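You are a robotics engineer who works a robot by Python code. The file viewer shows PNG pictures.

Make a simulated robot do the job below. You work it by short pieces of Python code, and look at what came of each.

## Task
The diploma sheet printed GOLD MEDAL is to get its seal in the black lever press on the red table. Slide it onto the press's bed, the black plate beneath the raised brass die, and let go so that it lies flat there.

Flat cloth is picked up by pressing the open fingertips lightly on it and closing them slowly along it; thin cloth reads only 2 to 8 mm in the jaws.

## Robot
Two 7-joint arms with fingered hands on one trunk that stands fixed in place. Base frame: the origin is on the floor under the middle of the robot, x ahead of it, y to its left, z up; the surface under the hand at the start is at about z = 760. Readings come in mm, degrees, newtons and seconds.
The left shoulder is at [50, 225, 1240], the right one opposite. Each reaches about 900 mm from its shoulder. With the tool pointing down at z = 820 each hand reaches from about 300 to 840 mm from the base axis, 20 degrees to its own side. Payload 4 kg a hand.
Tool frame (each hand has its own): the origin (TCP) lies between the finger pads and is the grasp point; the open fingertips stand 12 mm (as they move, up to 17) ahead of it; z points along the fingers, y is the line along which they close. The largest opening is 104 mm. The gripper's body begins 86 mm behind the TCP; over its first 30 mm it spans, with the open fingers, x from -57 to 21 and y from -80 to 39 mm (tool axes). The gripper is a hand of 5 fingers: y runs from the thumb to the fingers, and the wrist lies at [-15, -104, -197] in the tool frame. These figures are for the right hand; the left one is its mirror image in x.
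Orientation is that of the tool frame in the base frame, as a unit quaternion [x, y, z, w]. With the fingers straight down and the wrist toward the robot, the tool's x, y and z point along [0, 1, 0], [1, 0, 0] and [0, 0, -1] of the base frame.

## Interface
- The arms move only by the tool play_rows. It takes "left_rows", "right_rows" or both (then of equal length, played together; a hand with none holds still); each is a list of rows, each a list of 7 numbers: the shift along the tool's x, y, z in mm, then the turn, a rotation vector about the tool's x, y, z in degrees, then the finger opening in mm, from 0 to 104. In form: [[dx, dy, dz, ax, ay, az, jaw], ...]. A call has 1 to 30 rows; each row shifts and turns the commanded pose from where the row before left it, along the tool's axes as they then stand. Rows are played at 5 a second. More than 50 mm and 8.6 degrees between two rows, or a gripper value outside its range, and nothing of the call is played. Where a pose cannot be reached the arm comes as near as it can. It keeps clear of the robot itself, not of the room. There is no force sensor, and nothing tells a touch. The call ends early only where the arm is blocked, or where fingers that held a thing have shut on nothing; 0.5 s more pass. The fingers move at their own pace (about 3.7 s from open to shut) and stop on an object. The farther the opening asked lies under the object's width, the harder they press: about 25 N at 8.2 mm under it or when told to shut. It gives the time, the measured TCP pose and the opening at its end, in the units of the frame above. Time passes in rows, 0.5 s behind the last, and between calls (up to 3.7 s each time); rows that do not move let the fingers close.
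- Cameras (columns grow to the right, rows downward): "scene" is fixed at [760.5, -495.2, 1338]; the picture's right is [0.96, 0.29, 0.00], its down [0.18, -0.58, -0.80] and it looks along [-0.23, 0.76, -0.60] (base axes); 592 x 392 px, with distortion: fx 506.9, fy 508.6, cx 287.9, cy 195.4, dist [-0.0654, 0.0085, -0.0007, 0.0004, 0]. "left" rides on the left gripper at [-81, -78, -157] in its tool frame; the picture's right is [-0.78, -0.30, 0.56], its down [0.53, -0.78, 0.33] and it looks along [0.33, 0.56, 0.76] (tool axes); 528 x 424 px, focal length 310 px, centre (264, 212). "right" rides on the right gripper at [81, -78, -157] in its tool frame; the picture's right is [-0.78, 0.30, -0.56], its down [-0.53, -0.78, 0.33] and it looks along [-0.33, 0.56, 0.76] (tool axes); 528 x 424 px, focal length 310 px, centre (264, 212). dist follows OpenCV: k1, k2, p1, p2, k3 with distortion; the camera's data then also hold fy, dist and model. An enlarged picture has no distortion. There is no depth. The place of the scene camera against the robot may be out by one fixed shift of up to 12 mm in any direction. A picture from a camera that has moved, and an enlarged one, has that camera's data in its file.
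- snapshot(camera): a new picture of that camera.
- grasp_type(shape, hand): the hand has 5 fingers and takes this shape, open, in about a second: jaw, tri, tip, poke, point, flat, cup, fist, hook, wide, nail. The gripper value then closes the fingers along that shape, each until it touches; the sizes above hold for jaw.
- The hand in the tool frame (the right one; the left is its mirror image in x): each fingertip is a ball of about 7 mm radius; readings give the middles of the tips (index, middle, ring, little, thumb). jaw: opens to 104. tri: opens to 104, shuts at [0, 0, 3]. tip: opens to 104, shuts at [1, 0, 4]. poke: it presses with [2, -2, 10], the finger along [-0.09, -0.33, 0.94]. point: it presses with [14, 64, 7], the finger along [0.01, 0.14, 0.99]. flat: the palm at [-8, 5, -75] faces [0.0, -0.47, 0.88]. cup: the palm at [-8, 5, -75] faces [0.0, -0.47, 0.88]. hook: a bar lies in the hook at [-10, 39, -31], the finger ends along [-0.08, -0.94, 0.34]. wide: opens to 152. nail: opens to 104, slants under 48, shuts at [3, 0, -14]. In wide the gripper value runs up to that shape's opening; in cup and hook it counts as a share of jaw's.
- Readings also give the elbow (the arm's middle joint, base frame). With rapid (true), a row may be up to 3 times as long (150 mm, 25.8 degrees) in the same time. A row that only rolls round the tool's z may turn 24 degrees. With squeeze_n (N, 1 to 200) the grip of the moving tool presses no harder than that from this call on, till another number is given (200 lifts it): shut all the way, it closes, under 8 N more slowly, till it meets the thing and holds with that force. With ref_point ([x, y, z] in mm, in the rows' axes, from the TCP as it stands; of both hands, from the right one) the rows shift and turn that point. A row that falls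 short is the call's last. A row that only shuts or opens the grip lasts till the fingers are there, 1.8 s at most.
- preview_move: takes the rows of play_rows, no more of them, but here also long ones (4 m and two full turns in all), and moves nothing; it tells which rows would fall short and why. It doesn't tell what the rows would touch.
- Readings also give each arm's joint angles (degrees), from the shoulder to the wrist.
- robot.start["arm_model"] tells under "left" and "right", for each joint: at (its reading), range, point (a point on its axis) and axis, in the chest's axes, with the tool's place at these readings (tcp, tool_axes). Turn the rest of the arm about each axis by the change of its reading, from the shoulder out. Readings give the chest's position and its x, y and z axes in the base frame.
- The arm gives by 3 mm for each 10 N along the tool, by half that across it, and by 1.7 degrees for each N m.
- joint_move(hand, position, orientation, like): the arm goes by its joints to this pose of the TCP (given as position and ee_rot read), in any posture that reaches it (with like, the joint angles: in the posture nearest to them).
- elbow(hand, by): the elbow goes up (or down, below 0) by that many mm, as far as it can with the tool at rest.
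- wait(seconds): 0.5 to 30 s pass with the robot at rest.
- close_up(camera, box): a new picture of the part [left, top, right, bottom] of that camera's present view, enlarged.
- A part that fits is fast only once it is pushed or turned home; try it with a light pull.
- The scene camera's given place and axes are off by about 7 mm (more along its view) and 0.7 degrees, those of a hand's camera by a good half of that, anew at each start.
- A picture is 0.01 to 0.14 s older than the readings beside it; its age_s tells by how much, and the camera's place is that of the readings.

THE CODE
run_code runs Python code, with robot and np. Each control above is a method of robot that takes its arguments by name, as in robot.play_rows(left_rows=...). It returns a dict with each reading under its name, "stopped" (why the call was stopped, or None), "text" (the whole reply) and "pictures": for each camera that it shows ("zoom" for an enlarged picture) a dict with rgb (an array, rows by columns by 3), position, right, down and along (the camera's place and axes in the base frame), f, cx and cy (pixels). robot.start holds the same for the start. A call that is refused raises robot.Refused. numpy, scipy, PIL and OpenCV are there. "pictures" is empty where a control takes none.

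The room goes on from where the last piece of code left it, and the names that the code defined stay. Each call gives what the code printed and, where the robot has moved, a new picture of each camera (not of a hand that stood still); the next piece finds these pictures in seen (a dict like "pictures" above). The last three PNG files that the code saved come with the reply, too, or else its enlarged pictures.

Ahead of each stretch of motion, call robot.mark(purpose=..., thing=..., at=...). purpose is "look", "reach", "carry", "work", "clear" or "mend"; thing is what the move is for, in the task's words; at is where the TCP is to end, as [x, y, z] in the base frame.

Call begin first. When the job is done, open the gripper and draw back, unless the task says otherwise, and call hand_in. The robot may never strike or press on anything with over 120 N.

Request:
begin()

```text
The code runs in /workdir/runs/start0.
time_s: 0.0
left_position: [534.9, 347.4, 991.2]
left_ee_rot: [0.67, 0.743, 0.001, 0.0]
left_opening: 103.6
left_shape: jaw
left_fingertips: [[-6.1, 58.0, 2.7], [10.8, 59.0, 4.0], [27.9, 59.9, -0.3], [43.4, 56.9, -18.5], [0.8, -58.9, 1.9]]
left_joint angles: [28.1, 53.7, -18.9, 113.8, 42.3, -84.3, 35.4]
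left_elbow: [169.2, 502.1, 1059.6]
right_position: [584.1, -168.0, 1031.8]
right_ee_rot: [0.67, 0.742, 0.001, -0.001]
right_opening: 103.8
right_shape: jaw
right_fingertips: [[6.2, 58.1, 2.7], [-10.4, 59.4, 4.0], [-27.8, 58.9, 0.4], [-43.2, 56.6, -19.0], [-0.1, -58.7, 1.6]]
right_joint angles: [56.5, 38.3, -47.7, 107.8, 42.3, -89.2, 43.3]
right_elbow: [295.5, -431.0, 1094.8]
chest position: [-0.5, -0.1, 1238.9]
chest axes: [[1.0, 0.0, 0.0], [0.0, 1.0, 0.0], [0.0, 0.0, 1.0]]
at 0 s; pictures: scene, right, left
```

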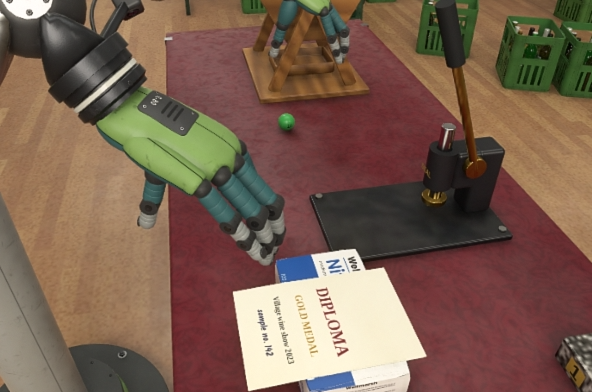

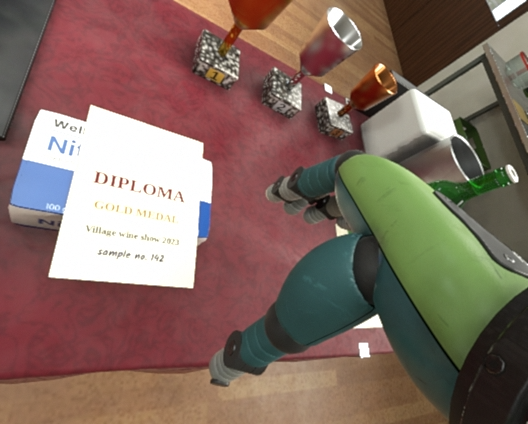

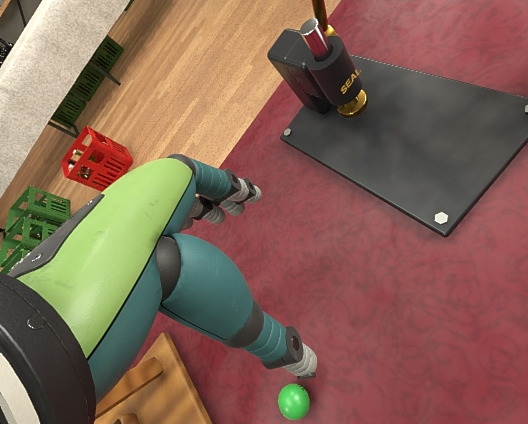

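```python
from PIL import Image
import cv2, json
print(robot.start.keys())
for k,v in robot.start['pictures'].items():
    print(k,{kk:(vv if kk!='rgb' else vv.shape) for kk,vv in v.items()})
print(robot.start['arm_model'])
print([m for m in dir(robot) if not m.startswith('_')])
z1=robot.close_up(camera='scene',box=[215,225,445,392])
print(z1['text'])
print({kk:(vv if kk!='rgb' else vv.shape) for kk,vv in z1['pictures']['zoom'].items()})
z2=robot.close_up(camera='scene',box=[295,110,525,275])
z3=robot.close_up(camera='right',box=[0,85,250,305])
```

```text
dict_keys(['stopped', 'text', 'time_s', 'left_position', 'left_ee_rot', 'left_opening', 'left_shape', 'left_fingertips', 'left_joint angles', 'left_elbow', 'right_position', 'right_ee_rot', 'right_opening', 'right_shape', 'right_fingertips', 'right_joint angles', 'right_elbow', 'chest position', 'chest axes', 'pictures', 'arm_model'])
scene {'position': array([ 760.5, -495.2, 1338. ]), 'right': array([0.9569, 0.2905, 0.    ]), 'down': array([ 0.1757, -0.5786, -0.7965]), 'along': array([-0.2313,  0.7621, -0.6047]), 'f': 506.9, 'cx': 287.9, 'cy': 195.4, 'fy': 508.6, 'dist': array([-0.0654,  0.0085, -0.0007,  0.0004,  0.    ]), 'model': 'radial', 'age_s': 0.093, 'rgb': (392, 592, 3)}
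right {'position': array([ 499.3,  -96.1, 1189.9]), 'right': array([ 0.3744, -0.741 ,  0.5574]), 'down': array([-0.7178, -0.6122, -0.3316]), 'along': array([ 0.5869, -0.276 , -0.7612]), 'f': 309.5, 'cx': 264.0, 'cy': 212.0, 'age_s': 0.048, 'rgb': (424, 528, 3)}
left {'position': array([ 467.3,  257.5, 1149. ]), 'right': array([-0.215 , -0.8028, -0.556 ]), 'down': array([-0.8284,  0.4515, -0.3316]), 'along': array([ 0.5173,  0.3893, -0.7622]), 'f': 309.5, 'cx': 264.0, 'cy': 212.0, 'age_s': 0.044, 'rgb': (424, 528, 3)}
{'left': {'at': [28.13, 53.73, -18.87, 113.8, 42.26, -84.3, 35.43], 'range': [[-66.0, 170.0], [-23.0, 147.0], [-147.0, 147.0], [2.0, 144.0], [-164.0, 164.0], [-115.0, 115.0], [-172.0, 172.0]], 'point': [[50.0, 155.0, 0.0], [50.0, 225.0, 0.0], [79.3, 309.6, -54.8], [166.8, 503.3, -178.3], [260.2, 463.7, -143.0], [431.5, 351.4, -51.4], [464.4, 354.8, -95.3]], 'axis': [[0.0, -1.0, 0.0], [0.8819, 0.0, 0.4714], [-0.2789, -0.8062, 0.5218], [0.0743, -0.5598, -0.8253], [-0.7634, 0.5005, -0.4083], [-0.3764, -0.8584, -0.3484], [-0.5981, -0.062, 0.799]], 'slides': [False, False, False, False, False, False, False], 'tcp': [536.8, 347.2, -248.7], 'tool_axes': [[-0.1035, 0.9946, -0.0002], [0.9946, 0.1035, -0.0007], [-0.0006, -0.0003, -1.0]]}, 'right': {'at': [56.5, 38.29, -47.7, 107.84, 42.3, -89.15, 43.28], 'range': [[-66.0, 170.0], [-23.0, 147.0], [-147.0, 147.0], [2.0, 144.0], [-164.0, 164.0], [-115.0, 115.0], [-172.0, 172.0]], 'point': [[50.0, -155.0, 0.0], [50.0, -225.0, 0.0], [118.7, -290.1, -45.5], [294.1, -430.3, -145.4], [365.8, -360.1, -106.8], [481.8, -193.5, -11.2], [514.7, -190.2, -55.1]], 'axis': [[0.0, -1.0, 0.0], [-0.5519, 0.0, -0.8339], [0.6545, -0.6197, -0.4332], [0.0604, -0.5283, 0.8469], [0.517, 0.7424, 0.4262], [0.6193, -0.6681, 0.4124], [0.5985, 0.0617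, -0.7988]], 'slides': [False, False, False, False, False, False, False], 'tcp': [584.1, -167.9, -208.4], 'tool_axes': [[-0.1025, 0.9947, 0.0], [0.9947, 0.1025, -0.0002], [-0.0002, 0.0, -1.0]]}}
['Refused', 'start']
2.31 times; it has an f, cx and cy of its own
{'position': array([ 760.5, -495.2, 1338. ]), 'right': array([0.9569, 0.2905, 0.    ]), 'down': array([ 0.1757, -0.5786, -0.7965]), 'along': array([-0.2313,  0.7621, -0.6047]), 'f': 1172.3, 'cx': 196.6, 'cy': -68.4, 'age_s': 0.093, 'rgb': (393, 592, 3)}
at 0 s; pictures: 002_zoom.png, 003_zoom.png, 004_zoom.png
```

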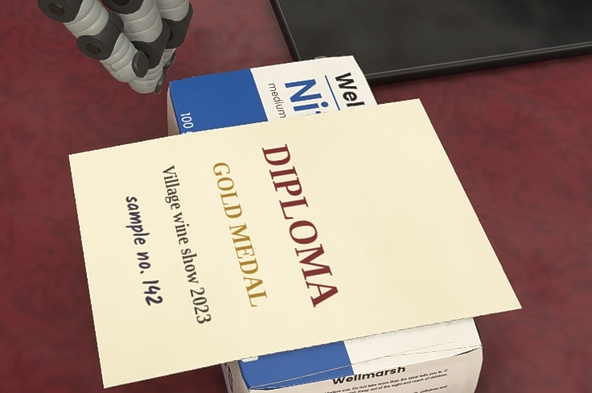

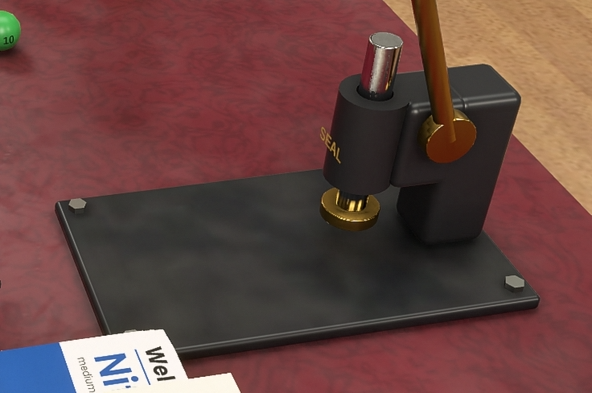

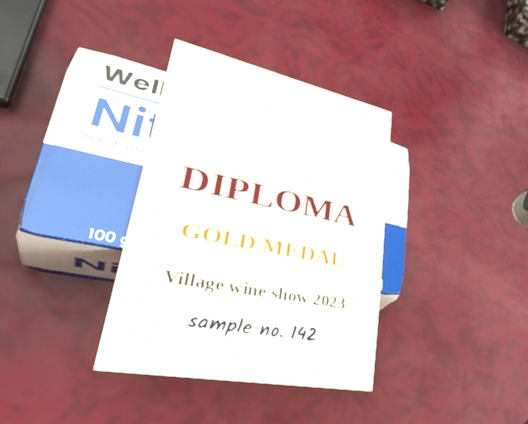

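```python
S0=robot.start['pictures']
Z1=z1['pictures']['zoom'];Z2=z2['pictures']['zoom'];Z3=z3['pictures']['zoom']
def ray(P,uv):
    u,v=uv
    if 'dist' in P and P['dist'] is not None:
        K=np.array([[P['f'],0,P['cx']],[0,P.get('fy',P['f']),P['cy']],[0,0,1]])
        x,y=cv2.undistortPoints(np.array([[[u,v]]],float),K,np.array(P['dist'],float))[0,0]
    else:
        x=(u-P['cx'])/P['f'];y=(v-P['cy'])/P.get('fy',P['f'])
    d=x*np.array(P['right'])+y*np.array(P['down'])+np.array(P['along'])
    return np.array(P['position'],float),d/np.linalg.norm(d)
def proj(P,X):
    X=np.array(X,float)-P['position']
    x=X@P['right'];y=X@P['down'];z=X@P['along']
    x=x/z;y=y/z
    if 'dist' in P and P['dist'] is not None:
        k1,k2,p1,p2,k3=P['dist'];r2=x*x+y*y;s=1+k1*r2+k2*r2*r2
        x,y=x*s+2*p1*x*y+p2*(r2+2*x*x),y*s+p1*(r2+2*y*y)+2*p2*x*y
    return np.stack([P['cx']+P['f']*x,P['cy']+P.get('fy',P['f'])*y],-1)
def onz(P,uv,z):
    o,d=ray(P,uv);return o+d*(z-o[2])/d[2]
def tri(*obs):
    A=np.zeros((3,3));b=np.zeros(3);R=[ray(P,uv) for P,uv in obs]
    for o,d in R:
        M=np.eye(3)-np.outer(d,d);A+=M;b+=M@o
    X=np.linalg.solve(A,b)
    return X,[round(float(np.linalg.norm(np.cross(X-o,d))),1) for o,d in R]
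np.set_printoptions(precision=1,suppress=True)
for n,a,b in [('near-left',(69,154),(93,370)),('near-right',(104,388),(373,391)),('far-right',(522,308),(392,112)),('far-left',(419,98),(175,38)),
  ('box nl',(168,82),(19,229)),('box fl',(353,55),(79,47))]:
    print(n,*tri((Z1,a),(Z3,b)))
z4=robot.close_up(camera='left',box=[260,0,528,250]);Z4=z4['pictures']['zoom']
z5=robot.close_up(camera='left',box=[262,10,392,145]);Z5=z5['pictures']['zoom']
z6=robot.close_up(camera='scene',box=[400,150,520,245]);Z6=z6['pictures']['zoom']
```

```text
near-left [552.  -62.6 812.9] [1.9, 1.9]
near-right [ 624.8 -197.8  811.1] [2.1, 2.1]
far-right [816.4 -94.1 813.8] [0.9, 0.9]
far-left [742.9  40.2 816.1] [0.8, 0.8]
box nl [590.1  10.4 815.1] [2.1, 2.1]
box fl [696.2  67.3 815.3] [0.7, 0.7]
at 0 s; pictures: 005_zoom.png, 006_zoom.png, 007_zoom.png
```

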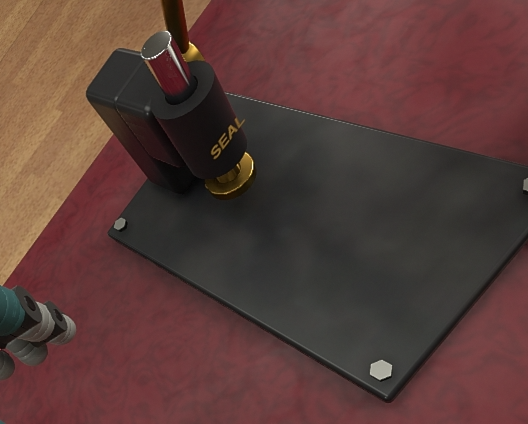

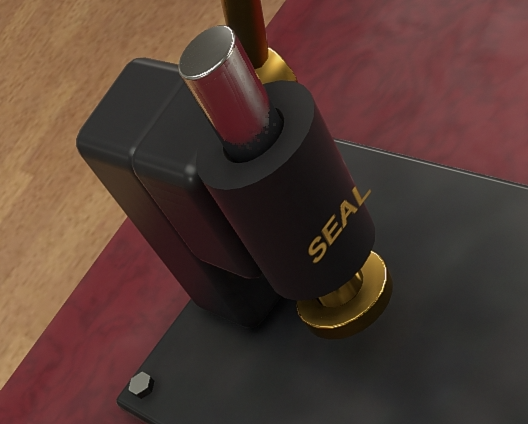

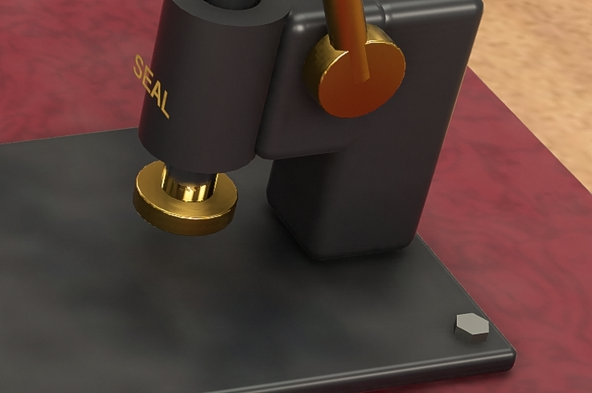

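```python
for n,o in [('bolt near-left',((Z2,(77,204)),(Z4,(380.5,369.5)))),
 ('corner near-left',((Z2,(57,204)),(Z4,(389,400)))),
 ('ram top',((Z2,(384.5,40)),(Z5,(207,51)))),
 ('die top centre',((Z6,(186,187)),(Z5,(342,288)))),
 ('ball',((S0['scene'],(287,122)),(S0['left'],(294,401)))),
 ('bolt near right',((Z2,(132,333)),(Z4,(531,186)))),
 ]:
    print(n,*tri(*o))
for z in (760,765,770,775):
    print(z)
    print(' scene',[onz(Z2,p,z) for p in [(57,204),(538,297),(185,348),(108,335)]])
    print(' left',[onz(Z4,p,z) for p in [(389,400),(109,234),(228,93),(527,166),(527,237)]])
    print(' col',[onz(Z6,p,z) for p in [(268,208),(313,262),(412,252)]])
z7=robot.close_up(camera='right',box=[0,0,130,160]);Z7=z7['pictures']['zoom']
z8=robot.close_up(camera='right',box=[290,190,440,370]);Z8=z8['pictures']['zoom']
z9=robot.close_up(camera='scene',box=[60,60,320,290]);Z9=z9['pictures']['zoom']
```

```text
bolt near-left [598.8 235.9 770.2] [0.6, 0.6]
corner near-left [580.8 240.8 762.4] [0.0, 0.0]
ram top [799.4 259.2 934.7] [2.8, 2.8]
die top centre [800.1 258.8 797.2] [2.5, 2.5]
ball [464.3 471.9 777.5] [0.5, 0.5]
bolt near right [670.8 106.  768.7] [0.7, 0.7]
760
 scene [array([580.1, 243.9, 760. ]), array([943.3, 237.5, 760. ]), array([707. , 110.6, 760. ]), array([653.1, 107.8, 760. ])]
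 left [array([581.4, 240.7, 760. ]), array([851.1, 387. , 760. ]), array([922.3, 223.3, 760. ]), array([690.9,  96.6, 760. ]), array([644.6, 123.3, 760. ])]
 col [array([841.5, 308.6, 760. ]), array([862. , 274.3, 760. ]), array([903.8, 294.3, 760. ])]
765
 scene [array([581.6, 237.5, 765. ]), array([941.7, 231.2, 765. ]), array([707.5, 105.4, 765. ]), array([654.1, 102.6, 765. ])]
 left [array([580. , 240.9, 765. ]), array([846.2, 385.3, 765. ]), array([916.5, 223.8, 765. ]), array([688.1,  98.7, 765. ]), array([642.3, 125.1, 765. ])]
 col [array([840.8, 301.7, 765. ]), array([861.1, 267.6, 765. ]), array([902.6, 287.5, 765. ])]
770
 scene [array([583.2, 231.1, 770. ]), array([940.1, 224.9, 770. ]), array([707.9, 100.1, 770. ]), array([655. ,  97.4, 770. ])]
 left [array([578.5, 241.2, 770. ]), array([841.3, 383.6, 770. ]), array([910.6, 224.2, 770. ]), array([685.2, 100.7, 770. ]), array([640.1, 126.8, 770. ])]
 col [array([840.1, 294.7, 770. ]), array([860.3, 261. , 770. ]), array([901.3, 280.6, 770. ])]
775
 scene [array([584.7, 224.7, 775. ]), array([938.5, 218.5, 775. ]), array([708.4,  94.9, 775. ]), array([655.9,  92.2, 775. ])]
 left [array([577. , 241.4, 775. ]), array([836.3, 382. , 775. ]), array([904.8, 224.6, 775. ]), array([682.3, 102.8, 775. ]), array([637.8, 128.5, 775. ])]
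 col [array([839.4, 287.8, 775. ]), array([859.4, 254.3, 775. ]), array([900.1, 273.8, 775. ])]
at 0 s; pictures: 008_zoom.png, 009_zoom.png, 010_zoom.png
```

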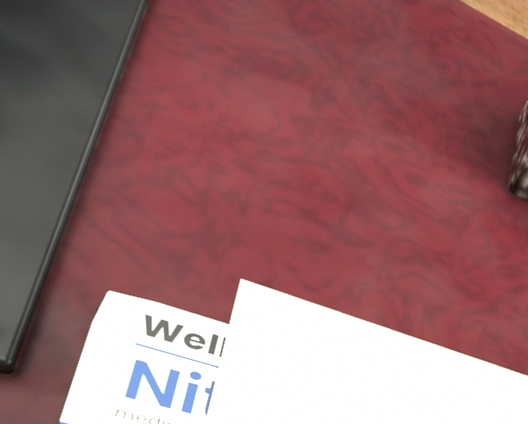

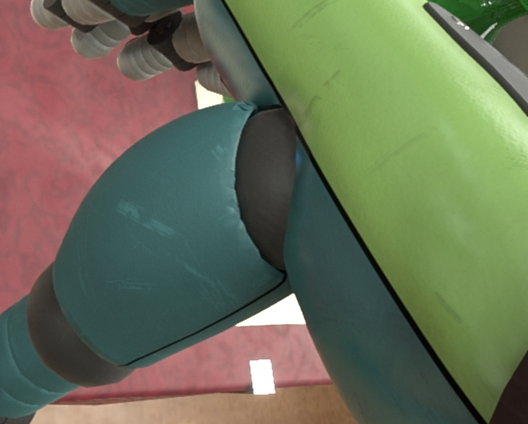

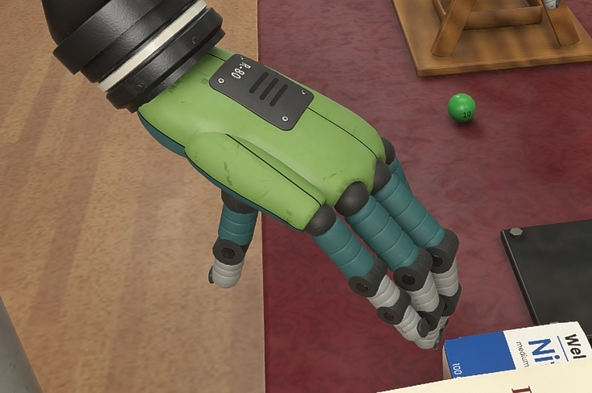

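```python
a=np.radians(28.5);U=np.array([np.cos(a),np.sin(a),0]);V=np.array([-np.sin(a),np.cos(a),0]);W=np.array([0,0,1.])
def uvw(X): X=np.array(X);return np.array([X@U,X@V,X[2]])
def xyz(u,v,w): return u*U+v*V+w*W
for z in (750,755,760):
    print(z,[uvw(onz(S0['scene'],p,z)) for p in [(166,40),(169,200),(173,385)]],[uvw(onz(S0['right'],p,z)) for p in [(5,378),(200,368),(385,354)]])
def mosaic(items,name,cols=3,size=(396,300)):
    ims=[np.array(Image.fromarray(i).resize(size)) if size else i for i in items]
    while len(ims)%cols: ims.append(np.zeros_like(ims[0]))
    Image.fromarray(np.vstack([np.hstack(ims[i:i+cols]) for i in range(0,len(ims),cols)])).save(name)
def zoom(cam,c,k=6):
    w,h=(592,392) if cam=='scene' else (528,424)
    bw,bh=w/k,h/k
    l=min(max(c[0]-bw/2,0),w-bw);t=min(max(c[1]-bh/2,0),h-bh)
    return robot.close_up(camera=cam,box=[int(l),int(t),int(l+bw),int(t+bh)])['pictures']['zoom']
A1=zoom('scene',(330,215),5);A2=zoom('scene',(320,262),5);A3=zoom('right',(40,205),4)
```

```text
750 [array([366.5, 858.7, 750. ]), array([363.4,  -8.1, 750. ]), array([ 360.2, -406.9,  750. ])] [array([ 364.6, -301.7,  750. ]), array([ 360.9, -512.2,  750. ]), array([ 362. , -915.2,  750. ])]
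755 [array([367.1, 844.6, 755. ]), array([364. , -14.9, 755. ]), array([ 360.8, -410.2,  755. ])] [array([ 365., -302.,  755.]), array([ 361.3, -510. ,  755. ]), array([ 362.3, -908.5,  755. ])]
760 [array([367.6, 830.5, 760. ]), array([364.6, -21.6, 760. ]), array([ 361.4, -413.6,  760. ])] [array([ 365.3, -302.2,  760. ]), array([ 361.6, -507.9,  760. ]), array([ 362.7, -901.8,  760. ])]
at 0 s; pictures: 011_zoom.png, 012_zoom.png, 013_zoom.png
```

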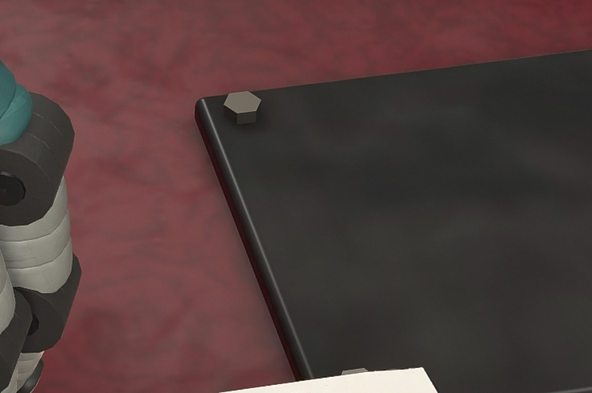

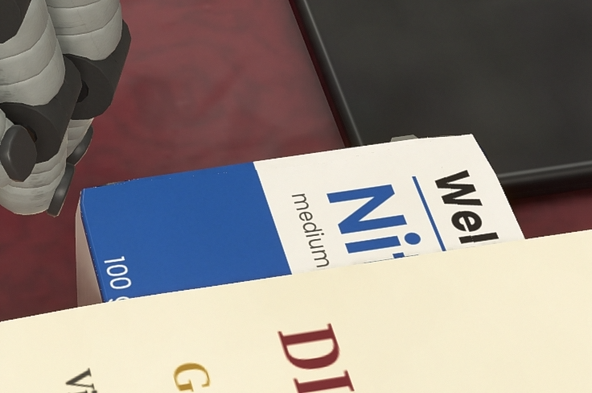

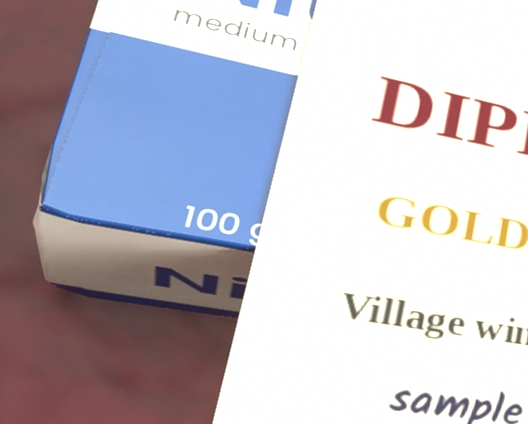

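```python
from scipy.spatial.transform import Rotation as Rot, Slerp
def vert(P,top,bot,ztop):
    T=onz(P,top,ztop);o,d=ray(P,bot)
    t=((T-o)[:2]@d[:2])/(d[:2]@d[:2]);return uvw(T),uvw(o+t*d)
print(vert(A3,(42,206),(57,287),814))
for n,X in [('nl',[552,-62.6,812.9]),('nr',[624.8,-197.8,811.1]),('fr',[816.4,-94.1,813.8]),('fl',[742.9,40.2,816.1]),('box',[590.1,10.4,815]),('box',[696.2,67.3,815]),
  ('bolt',[598.8,235.9,770]),('bolt',[670.8,106,769]),('die',[800,259,797]),('bed nl',[580.5,240,764]),('bed fl',[846.2,385.3,765]),('bed fr',[941.7,231.2,765]),('col',[840.8,301.7,765]),('col',[861.1,267.6,765])]:
    print(n,uvw(X))
def Rtool(tilt,yaw=28.5,roll=0):
    y=np.radians(yaw);t=np.radians(tilt)
    f=np.array([np.cos(y),np.sin(y),0]);l=np.array([-np.sin(y),np.cos(y),0])
    z=f*np.cos(t)-W*np.sin(t);yy=np.cross(z,l)
    return Rot.from_matrix(np.stack([l,yy,z],1))*Rot.from_rotvec([0,0,np.radians(roll)])
def rows_from(p0,R0,poses):
    rows=[]
    for p,R,j in poses:
        d=R0.inv().apply(p-p0);r=np.degrees((R0.inv()*R).as_rotvec())
        rows.append([float(x) for x in (*d,*r,j)]);p0,R0=p,R
    return rows
p0=np.array(robot.start['right_position']);R0=Rot.from_quat(robot.start['right_ee_rot'])
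print(uvw(p0))
def bez(P,t):
    P=[np.array(p,float) for p in P]
    while len(P)>1: P=[(1-t)*a+t*b for a,b in zip(P[:-1],P[1:])]
    return P[0]
R1=Rtool(15)
N=16
sl=Slerp([0,1],Rot.concatenate([R0,R1]))
u0=uvw(p0)
poses=[]
for i in range(1,N+1):
    t=i/N;s=0.5*t+0.5*(3*t*t-2*t**3)
    q=bez([u0,(400,-410,990),(385,-395,835),(420,-395,818)],s)
    poses.append((xyz(*q),sl(s),104+(44-104)*min(1,t*1.3)))
rows=rows_from(p0,R0,poses)
print(np.array(rows))
r=robot.preview_move(right_rows=rows);print(r)
```

```text
(array([ 526.5, -272.2,  814. ]), array([ 526.5, -272.2,  746.8]))
nl [ 455.2 -318.4  812.9]
nr [ 454.7 -472.   811.1]
fr [ 672.6 -472.2  813.8]
fl [ 672.1 -319.2  816.1]
box [ 523.6 -272.4  815. ]
box [ 643.9 -273.1  815. ]
bolt [638.8 -78.4 770. ]
bolt [ 640.1 -226.9  769. ]
die [ 826.6 -154.1  797. ]
bed nl [624.7 -66.1 764. ]
bed fl [927.5 -65.2 765. ]
bed fr [ 937.9 -246.2  765. ]
col [ 882.9 -136.1  765. ]
col [ 884.4 -175.7  765. ]
[ 433.2 -426.3 1031.8]
[[  0.3  -4.    5.1  -2.7   0.5  -0.7  99.1]
 [  0.4  -5.3   7.5  -3.5   0.7  -0.9  94.2]
 [  0.5  -6.6  10.1  -4.1   0.8  -1.1  89.4]
 [  0.6  -8.1  12.7  -4.7   0.9  -1.2  84.5]
 [  0.7  -9.7  14.9  -5.1   1.   -1.3  79.6]
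 [  0.7 -11.3  16.5  -5.4   1.1  -1.4  74.8]
 [  0.8 -12.8  17.2  -5.6   1.1  -1.5  69.9]
 [  0.8 -13.8  17.   -5.8   1.1  -1.5  65. ]
 [  0.8 -14.2  16.   -5.8   1.1  -1.5  60.1]
 [  0.9 -13.6  14.3  -5.6   1.1  -1.5  55.2]
 [  0.9 -12.2  12.3  -5.4   1.1  -1.4  50.4]
 [  0.8 -10.1  10.3  -5.1   1.   -1.3  45.5]
 [  0.7  -7.6   8.5  -4.7   0.9  -1.2  44. ]
 [  0.5  -5.1   6.9  -4.1   0.8  -1.1  44. ]
 [  0.3  -2.8   5.5  -3.5   0.7  -0.9  44. ]
 [  0.1  -1.2   4.2  -2.7   0.5  -0.7  44. ]]
{'stopped': None, 'text': 'every row is in reach\nright fingertips at the last pose, as now bent (base frame): [[570.0, -133.0, 873.0], [580.0, -148.0, 874.0], [584.0, -164.0, 875.0], [575.0, -187.0, 878.0], [546.0, -154.0, 760.0]]', 'every row is in reach': '', 'right fingertips at the last pose, as now bent (base frame)': [[570.0, -133.0, 873.0], [580.0, -148.0, 874.0], [584.0, -164.0, 875.0], [575.0, -187.0, 878.0], [546.0, -154.0, 760.0]], 'pictures': {}}
at 0 s; pictures: scene
```

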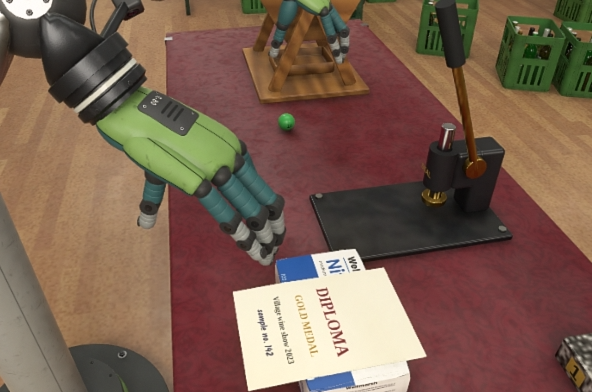

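```python
B=robot.close_up(camera='scene',box=[0,0,330,275])['pictures']['zoom']
im=cv2.resize(B['rgb'],None,fx=2,fy=2,interpolation=cv2.INTER_CUBIC).copy()
ax=np.array([0,0.6016,0.7988]);wr=np.array([-15,-104,-197.])
e1=np.array([1,0,0.]);e2=np.cross(ax,e1)
def draw(im,P,pts,col,k=2,closed=True):
    q=(proj(P,np.array(pts))*k).astype(np.int32);cv2.polylines(im,[q],closed,col,1,cv2.LINE_AA)
for s,rad in [(-55,45),(0,42),(20,42),(40,42),(60,38)]:
    pts=[p0+R0.apply(wr+ax*s+rad*(np.cos(t)*e1+np.sin(t)*e2)) for t in np.linspace(0,2*np.pi,40)]
    draw(im,B,pts,(255,255,0))
for t in robot.start['right_fingertips']:
    q=proj(B,p0+R0.apply(t))*2;cv2.circle(im,tuple(int(x) for x in q),4,(255,0,0),-1)
q=proj(B,p0+R0.apply([81,-78,-157]))*2;cv2.circle(im,tuple(int(x) for x in q),4,(0,255,255),-1)
Image.fromarray(im).save('ov.png')
```

```text
at 0 s; pictures: ov.png
```

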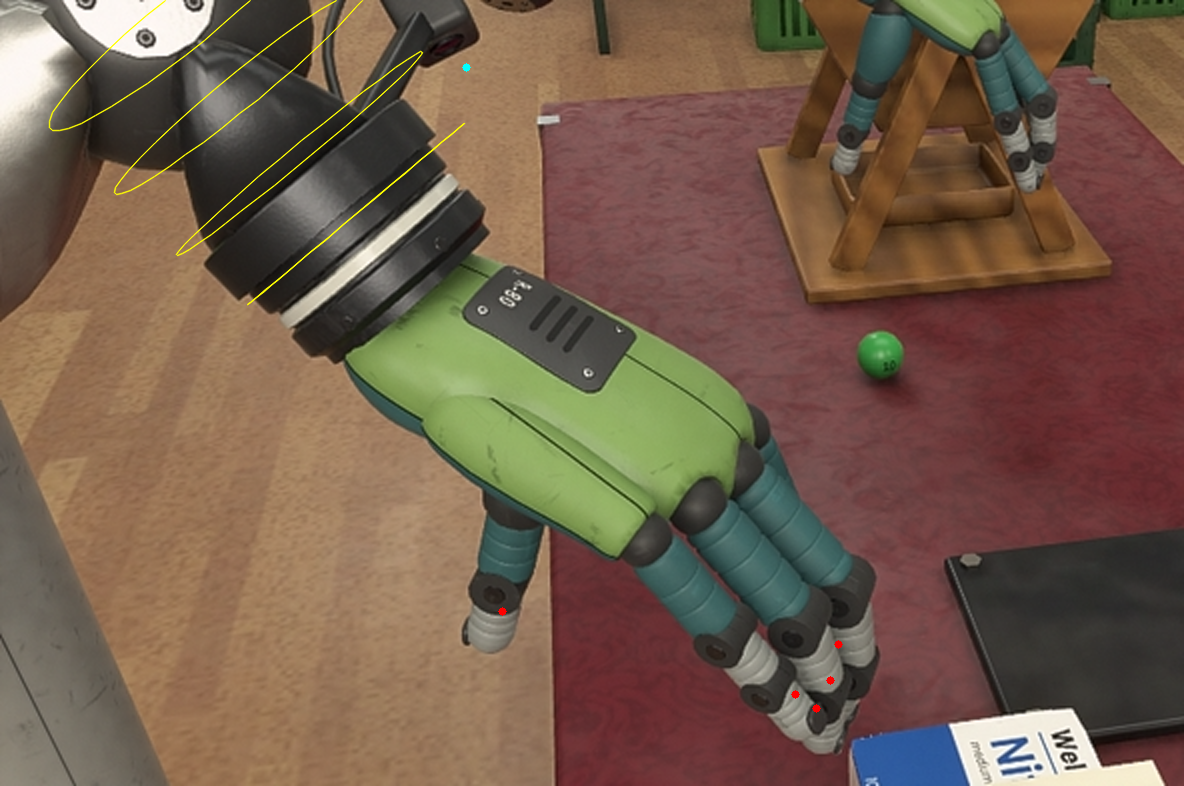

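```python
pL=np.array(robot.start['left_position']);RL=Rot.from_quat(robot.start['left_ee_rot'])
tipsR=p0+R0.apply(robot.start['right_fingertips']);tipsL=pL+RL.apply(robot.start['left_fingertips'])
def marked(P,pts,col=(255,0,0)):
    im=P['rgb'].copy()
    for X in pts:
        q=proj(P,X);cv2.circle(im,(int(q[0]),int(q[1])),2,col,-1)
    return im
T1=zoom('scene',(147,212));T2=zoom('scene',(308,45));T3=zoom('scene',(258,240));T4=zoom('scene',(130,20))
mosaic([marked(T1,tipsR),marked(T2,tipsL),marked(T3,tipsR),marked(T4,[S0['right']['position']])],'m1.png',2,None)
T5=zoom('right',(235,362),4);T6=zoom('right',(300,195),4);T7=zoom('left',(295,362),4);T8=zoom('left',(228,195),4)
mosaic([marked(T5,tipsR),marked(T6,tipsR),marked(T7,tipsL),marked(T8,tipsL)],'m2.png',2,None)
```

```text
at 0 s; pictures: m1.png, m2.png
```

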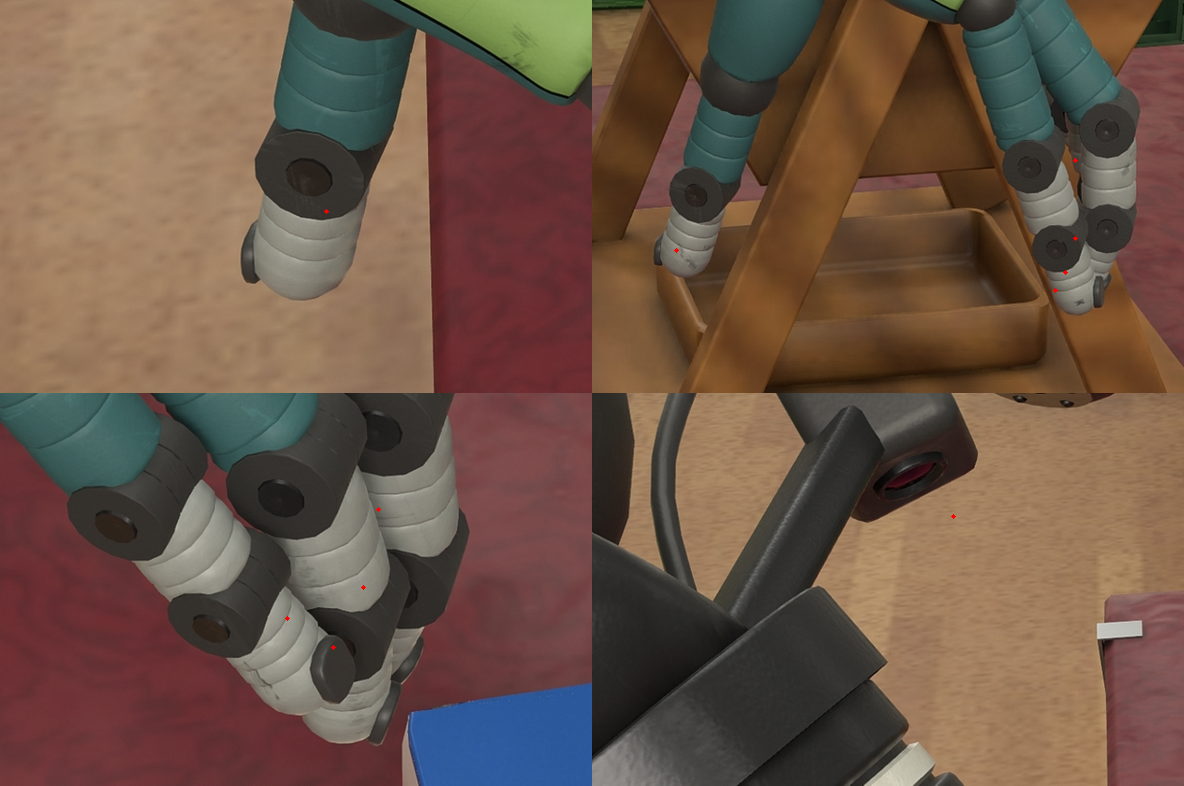

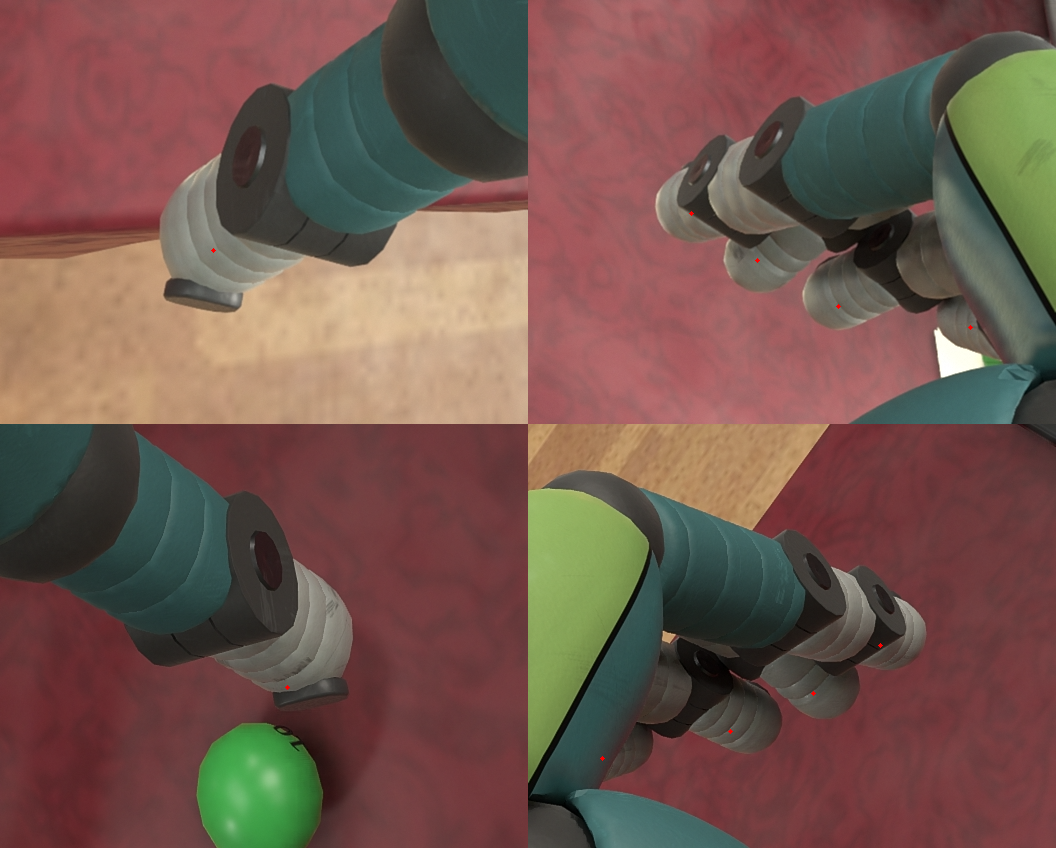

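```python
from scipy.optimize import least_squares
def corr(P,e):
    M=np.stack([P['right'],P['down'],P['along']],1)
    Q=dict(P);Q['position']=np.array(P['position'])+M@e[:3]
    M2=M@Rot.from_rotvec(np.radians(e[3:6])).as_matrix()
    Q['right'],Q['down'],Q['along']=M2[:,0],M2[:,1],M2[:,2];return Q
CI={'scene':0,'right':1,'left':2}
known=[('scene',T1,(303,251),tipsR[4]),('scene',T2,(94,253),tipsL[4]),('scene',T2,(486,294),tipsL[0]),('scene',T3,(308,282),tipsR[3]),('scene',T3,(343,312),tipsR[2]),
('right',T5,(217,230),tipsR[4]),('right',T6,(165,203),tipsR[0]),('right',T6,(234,254),tipsR[1]),('right',T6,(312,291),tipsR[2]),
('left',T7,(296,215),tipsL[4]),('left',T8,(361,208),tipsL[0]),('left',T8,(294,258),tipsL[1]),('left',T8,(217,293),tipsL[2])]
pts={'nl':[('scene',Z1,(69,154)),('right',Z3,(93,370))],'nr':[('scene',Z1,(104,388)),('right',Z3,(373,391))],
'fr':[('scene',Z1,(522,308)),('right',Z3,(392,112))],'fl':[('scene',Z1,(419,98)),('right',Z3,(175,38))],
'boxnl':[('scene',A2,(81,189)),('right',A3,(41,206))],'boxblue':[('scene',A2,(254,161)),('right',A3,(89,29))],'boxfl':[('scene',Z1,(353,55)),('right',Z3,(79,47))],
'boltnl':[('scene',A1,(242,102)),('left',Z4,(380.5,369.5))],'ram':[('scene',Z2,(384.5,40)),('left',Z5,(207,51))],
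'die':[('scene',Z6,(186,187)),('left',Z5,(342,288))],'ball':[('scene',Z9,(461,108)),('left',T7,(260,372))]}
def res_ray(P,uv,X):
    o,d=ray(P,uv);r=(X-o)-d*((X-o)@d);return [r@P['right'],r@P['down']]
def BA(pts,known,extra=None):
    names=list(pts)
    x0=np.concatenate([np.zeros(18)]+[tri(*[(P,uv) for c,P,uv in pts[n]])[0] if len(pts[n])>1 else onz(pts[n][0][1],pts[n][0][2],770) for n in names])
    def f(x):
        E=x[:18].reshape(3,6);X=dict(zip(names,x[18:].reshape(-1,3)));r=[]
        r+=list(E[0]/[6,6,8,.5,.5,.5])+list(E[1]/[2.3,2.3,3.5,.3,.3,.3])+list(E[2]/[2.3,2.3,3.5,.3,.3,.3])
        for c,P,uv,K in known: r+=list(np.array(res_ray(corr(P,E[CI[c]]),uv,K))/1.0)
        for n in names:
            for c,P,uv in pts[n]: r+=list(np.array(res_ray(corr(P,E[CI[c]]),uv,X[n]))/0.6)
        if extra: r+=extra(X)
        return np.array(r)
    s=least_squares(f,x0);C=np.linalg.pinv(s.jac.T@s.jac);sd=np.sqrt(np.diag(C))
    E=s.x[:18].reshape(3,6);X=dict(zip(names,s.x[18:].reshape(-1,3)))
    print('cost',s.cost,len(s.fun)-len(s.x));print(np.round(E,2).tolist())
    for i,n in enumerate(names): print(n,uvw(X[n]),sd[18+3*i:21+3*i])
    return E,X
def ex(X): return [(X['fl'][2]-X['fr'][2])/.7,(X['nl'][2]-X['nr'][2])/.7,(X['ram'][0]-X['die'][0])/.5,(X['ram'][1]-X['die'][1])/.5]
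E,X=BA(pts,known,ex)
```

```text
cost 11.926051061348467 41
[[-1.78, -3.78, 22.75, 0.19, -0.17, 0.12], [-0.25, 1.72, -1.73, -0.0, -0.06, 0.07], [-1.29, 2.31, -6.55, -0.06, -0.04, 0.02]]
nl [ 452.9 -316.9  826. ] [1.  1.2 2.1]
nr [ 452.3 -465.   825.9] [0.9 0.9 2.1]
fr [ 660.8 -465.5  828.7] [1.6 1.3 2.4]
fl [ 661.7 -317.9  828.9] [1.1 2.  2.4]
boxnl [ 519.5 -272.6  828. ] [0.9 1.8 2.6]
boxblue [ 569.9 -270.8  827. ] [0.8 2.  2.6]
boxfl [ 634.8 -273.3  828. ] [0.9 2.3 2.6]
boltnl [633.3 -75.3 778. ] [0.9 1.2 1.5]
ram [ 817.1 -150.   939.3] [1.1 1.3 1.2]
die [ 817.1 -150.   804.7] [1.2 1.4 1.6]
ball [627.9 197.6 780.4] [1.2 2.4 2.5]
at 0 s; pictures: none, as the robot has not moved
```

```python
def ex(X): return [(X['fl'][2]-X['fr'][2])/.7,(X['nl'][2]-X['nr'][2])/.7,(X['ram'][0]-X['die'][0])/.5,(X['ram'][1]-X['die'][1])/.5]+[(np.linalg.norm(X[a]-X[b])-L)/.7 for a,b,L in [('nl','nr',148),('fl','fr',148),('nl','fl',210),('nr','fr',210)]]
E,X=BA(pts,known,ex)
def C(c,P): return corr(P,E[CI[c]])
print('box',vert(C('right',A3),(42,206),(57,287),X['boxnl'][2]))
print('edge',[uvw(onz(C('scene',S0['scene']),p,761)) for p in [(166,40),(169,200),(173,385)]],[uvw(onz(C('right',S0['right']),p,761)) for p in [(5,378),(200,368),(385,354)]])
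R1=Rtool(10);N=16
sl=Slerp([0,1],Rot.concatenate([R0,R1]))
poses=[]
for i in range(1,N+1):
    t=i/N;s=0.5*t+0.5*(3*t*t-2*t**3)
    q=bez([u0,(420,-410,970),(398,-391,834),(425,-391,828)],s)
    poses.append((xyz(*q),sl(s),104+(44-104)*min(1,t*1.3)))
rows=rows_from(p0,R0,poses)
pv=robot.preview_move(right_rows=rows);print(pv['text'])
def show(r):
    global cur
    cur=r;R=Rot.from_quat(r['right_ee_rot']);p=np.array(r['right_position']);z=R.apply([0,0,1])
    print(r['stopped'],'uvw',uvw(p),'tilt %.1f yaw %.1f roll %.1f'%(np.degrees(-np.arcsin(z[2])),np.degrees(np.arctan2(-R.apply([1,0,0])[0],R.apply([1,0,0])[1])),np.degrees(np.arcsin(R.apply([1,0,0])[2]))),'open',r['right_opening'])
    print('tips',r['right_fingertips']);print('tips uvw',[uvw(p+R.apply(t)) for t in r['right_fingertips']]);print('q',r['right_joint angles'],'elbow',r['right_elbow'])
if 'every row is in reach' in pv['text']:
    robot.mark(purpose='reach',thing='diploma sheet printed GOLD MEDAL',at=[float(x) for x in xyz(463,-391,826)])
    r=robot.play_rows(right_rows=rows);cmd=poses[-1];show(r)
```

```text
cost 12.49224459244852 45
[[-1.54, -4.45, 21.27, 0.12, -0.18, 0.11], [-0.07, 1.85, -2.0, 0.03, -0.12, 0.03], [-1.29, 2.29, -6.72, -0.06, -0.05, -0.01]]
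nl [ 452.8 -316.8  825.2] [0.8 1.  1.3]
nr [ 452.2 -465.   825. ] [0.9 0.9 1.3]
fr [ 661.9 -465.4  827.3] [0.9 1.1 1.2]
fl [ 662.6 -317.3  827.5] [0.8 1.1 1.1]
boxnl [ 519.7 -272.   826.9] [0.9 1.5 1.7]
boxblue [ 570.3 -270.1  825.8] [0.8 1.5 1.6]
boxfl [ 635.5 -272.5  826.7] [0.9 1.6 1.6]
boltnl [633.5 -75.6 777.6] [0.9 1.2 1.4]
ram [ 817.5 -150.2  939.2] [0.9 1.3 1.2]
die [ 817.6 -150.3  804.4] [0.9 1.4 1.5]
ball [628.  197.9 779.7] [1.2 2.4 2.3]
box (array([ 519.9, -272.2,  826.9]), array([ 519.8, -272. ,  762. ]))
edge [array([367. , 835.6, 761. ]), array([365.4, -11.3, 761. ]), array([ 362.8, -398.6,  761. ])] [array([ 362.9, -300.6,  761. ]), array([ 359.4, -506. ,  761. ]), array([ 360.8, -898.3,  761. ])]
every row is in reach
right fingertips at the last pose, as now bent (base frame): [[569.0, -130.0, 884.0], [578.0, -144.0, 885.0], [582.0, -161.0, 886.0], [573.0, -183.0, 887.0], [553.0, -145.0, 769.0]]
None uvw [ 424.7 -391.   827.9] tilt 10.1 yaw 28.6 roll -0.3 open 44.4
tips [[6.2, 29.2, 4.1], [-10.8, 29.2, 4.7], [-26.9, 29.0, 0.0], [-41.5, 31.9, -12.2], [0.0, -30.0, 3.1]]
tips uvw [array([ 433.8, -384.7,  855.9]), array([ 434.5, -401.7,  855.9]), array([ 429.8, -417.8,  856.6]), array([ 418.4, -432.4,  861.6]), array([ 422.5, -391.2,  797.8])]
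q [1.3, 2.5, 1.8, 68.7, -31.8, 55.9, 36.3] elbow [76.8, -240.1, 890.2]
at 4 s; pictures: scene, right
```

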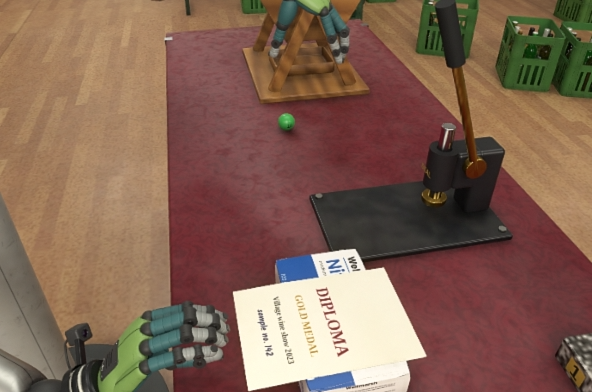

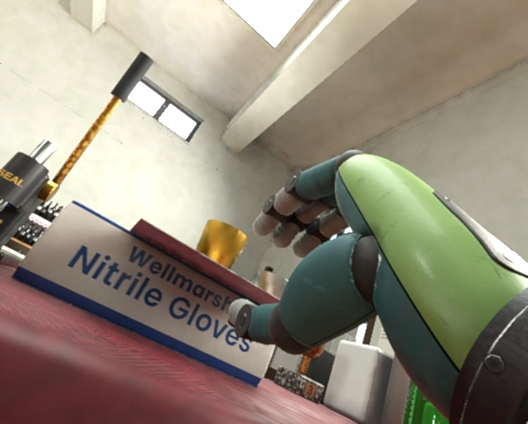

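```python
S1=dict(seen)
G1=zoom('right',(130,235),4);G2=zoom('right',(255,290),2.5);G3=zoom('right',(50,230),4)
mosaic([marked(C('right',G1),[X[k] for k in ['nl','nr','fl','fr','boxnl']]),marked(C('right',G2),[X[k] for k in ['nl','nr','fl','fr']]),G3['rgb']],'m1.png',2,None)
```

```text
at 4 s; pictures: m1.png
```

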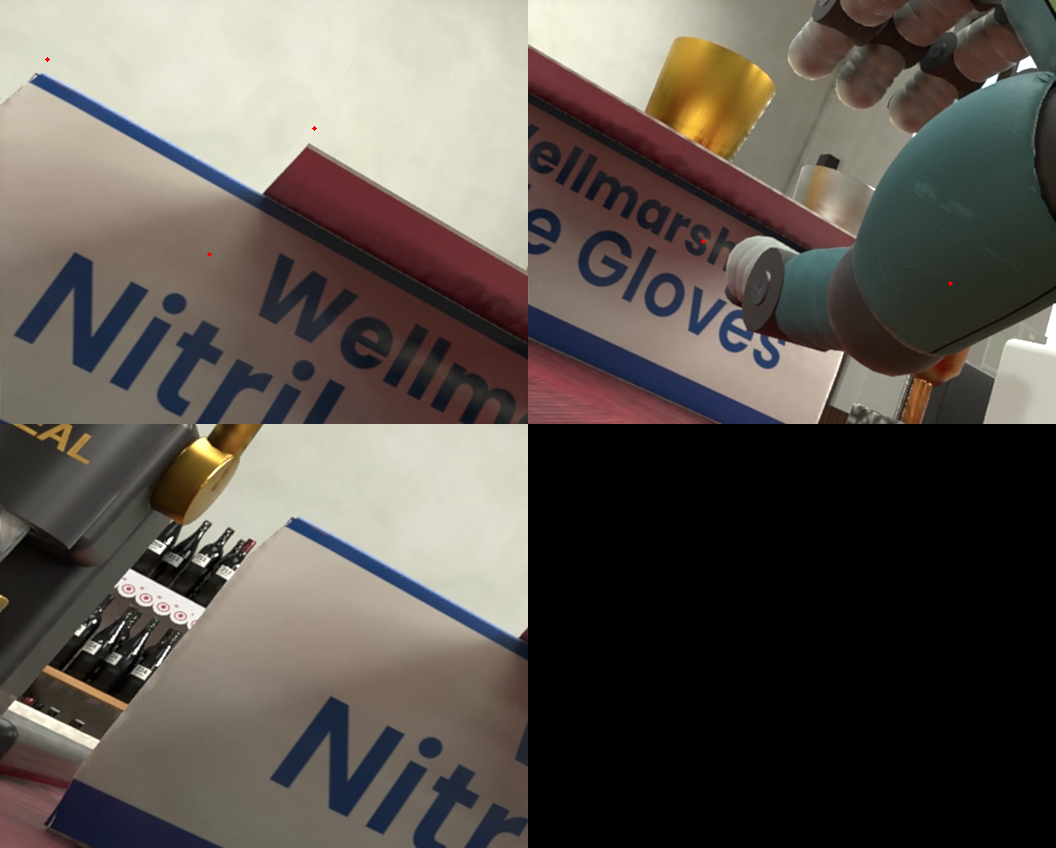

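```python
pts['nl'].append(('right',G1,(310,144)));pts['boxnl'].append(('right',G1,(40,73)))
pts['boxbot']=[('right',A3,(57,287)),('right',G3,(48,403))]
def tips(r): return np.array(r['right_position'])+Rot.from_quat(r['right_ee_rot']).apply(r['right_fingertips'])
tp=tips(cur)
known+= [('right',G2,(816-528,53),tp[0]),('right',G2,(861-528,84),tp[1]),('right',G2,(913-528,108),tp[2]),('right',G2,(760-528,270),tp[4])]
E,X=BA(pts,known,ex)
for z in (770,772,774):
    print(z)
    print(' scene',[uvw(onz(C('scene',Z2),p,z)) for p in [(57,204),(538,297),(185,348),(108,335)]])
    print(' left',[uvw(onz(C('left',Z4),p,z)) for p in [(389,400),(109,234),(228,93),(527,166),(527,237)]])
    print(' col',[uvw(onz(C('scene',Z6),p,z)) for p in [(268,208),(313,262),(412,252)]])
print('die side',vert(C('scene',Z6),(186,217),(183,236),X['die'][2]))
print('bolt',vert(C('scene',A1),(237,113),(237,124),X['boltnl'][2]))
H1=robot.close_up(camera='scene',box=[50,250,290,392])
```

```text
cost 16.08213003196956 58
[[-1.78, -5.1, 19.73, 0.02, -0.11, -0.03], [-0.16, 1.67, -2.29, 0.02, -0.03, 0.11], [-1.2, 2.43, -6.67, -0.01, -0.1, -0.09]]
nl [ 453.5 -317.2  823.6] [0.7 0.7 0.6]
nr [ 452.8 -465.6  823.6] [0.8 0.7 0.8]
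fr [ 662.8 -466.2  827.2] [0.8 0.9 1. ]
fl [ 663.4 -318.   827.4] [0.7 0.9 1. ]
boxnl [ 520.7 -272.   825. ] [0.7 0.8 0.7]
boxblue [ 571.2 -270.4  825. ] [0.7 1.3 1.5]
boxfl [ 636.5 -272.9  826.3] [0.7 1.4 1.5]
boltnl [634.2 -76.  776.8] [0.8 1.2 1.3]
ram [ 818.5 -150.4  939.3] [0.8 1.3 1.2]
die [ 818.6 -150.5  804.2] [0.8 1.4 1.5]
ball [628.6 198.4 778.1] [1.2 2.4 2.3]
boxbot [ 520.9 -272.3  760.9] [0.9 1.  0.9]
770
 scene [array([620.6, -65.3, 770. ]), array([ 927.2, -238.5,  770. ]), array([ 667.3, -237.7,  770. ]), array([ 620.1, -215.2,  770. ])]
 left [array([620.5, -62.8, 770. ]), array([923.9, -62.5, 770. ]), array([ 908.9, -238.3,  770. ]), array([ 648. , -239.5,  770. ]), array([ 620.3, -194.5,  770. ])]
 col [array([ 873.3, -131. ,  770. ]), array([ 874.9, -169.7,  770. ]), array([ 919.7, -171.9,  770. ])]
772
 scene [array([619.9, -67.9, 772. ]), array([ 925.4, -240.5,  772. ]), array([ 666.5, -239.6,  772. ]), array([ 619.5, -217.2,  772. ])]
 left [array([620.1, -62.5, 772. ]), array([921.8, -62.2, 772. ]), array([ 906.9, -237. ,  772. ]), array([ 647.4, -238.2,  772. ]), array([ 619.8, -193.4,  772. ])]
 col [array([ 871.7, -133.3,  772. ]), array([ 873.3, -171.9,  772. ]), array([ 918. , -174.1,  772. ])]
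774
 scene [array([619.2, -70.4, 774. ]), array([ 923.6, -242.4,  774. ]), array([ 665.7, -241.6,  774. ]), array([ 618.8, -219.3,  774. ])]
 left [array([619.6, -62.1, 774. ]), array([919.8, -61.8, 774. ]), array([ 904.9, -235.7,  774. ]), array([ 646.7, -236.9,  774. ]), array([ 619.3, -192.4,  774. ])]
 col [array([ 870.1, -135.6,  774. ]), array([ 871.7, -174. ,  774. ]), array([ 916.2, -176.3,  774. ])]
die side (array([ 810.6, -169.4,  804.2]), array([ 811. , -169.7,  794.3]))
bolt (array([630.3, -82.1, 776.8]), array([630.5, -82.2, 771.8]))
at 4 s; pictures: 031_zoom.png
```

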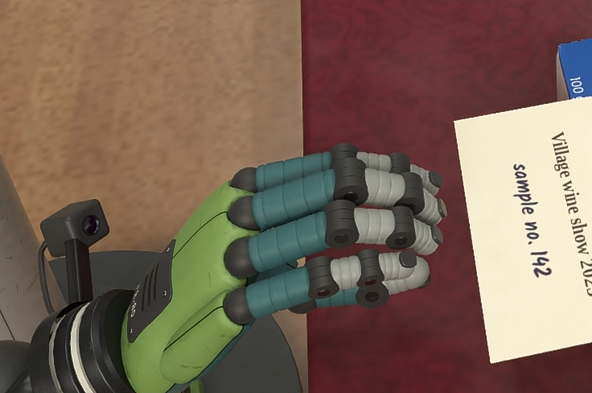

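```python
def play(poses,check=True,**kw):
    global cmd
    rows=rows_from(cmd[0],cmd[1],poses)
    if check:
        pv=robot.preview_move(right_rows=rows)
        if 'every row is in reach' not in pv['text']:
            print(pv['text']);return None
    r=robot.play_rows(right_rows=rows,**kw);cmd=poses[-1];show(r);return r
a0=uvw(cmd[0]);a1=np.array([464.5,-391.3,825.3])
ps=[(xyz(*(a0+(a1-a0)*s)),Rtool(10),j) for s,j in [(.15,40),(.42,35),(.7,30),(.9,25),(1,20)]]
ps+=[(xyz(*a1),Rtool(10),0)]*2
r=play(ps,squeeze_n=18)
H1=robot.close_up(camera='scene',box=[130,240,440,392])
H2=zoom('right',(215,260),2.2)
```

```text
None uvw [ 465.2 -390.6  826. ] tilt 10.0 yaw 28.7 roll -0.4 open 0.0
tips [[5.0, 6.1, 3.4], [-9.6, 5.4, 3.4], [-27.6, 2.0, 0.0], [-42.1, 3.4, -12.1], [1.6, -4.8, 1.9]]
tips uvw [array([ 469.6, -385.6,  831.4]), array([ 469.5, -400.2,  830.8]), array([ 465.6, -418.2,  828.1]), array([ 454. , -432.7,  831.7]), array([ 466.2, -389. ,  820.9])]
q [7.6, 0.7, 1.0, 61.0, -31.9, 56.5, 33.9] elbow [116.3, -227.9, 896.5]
at 7 s; pictures: scene, right, 034_zoom.png, 035_zoom.png
```

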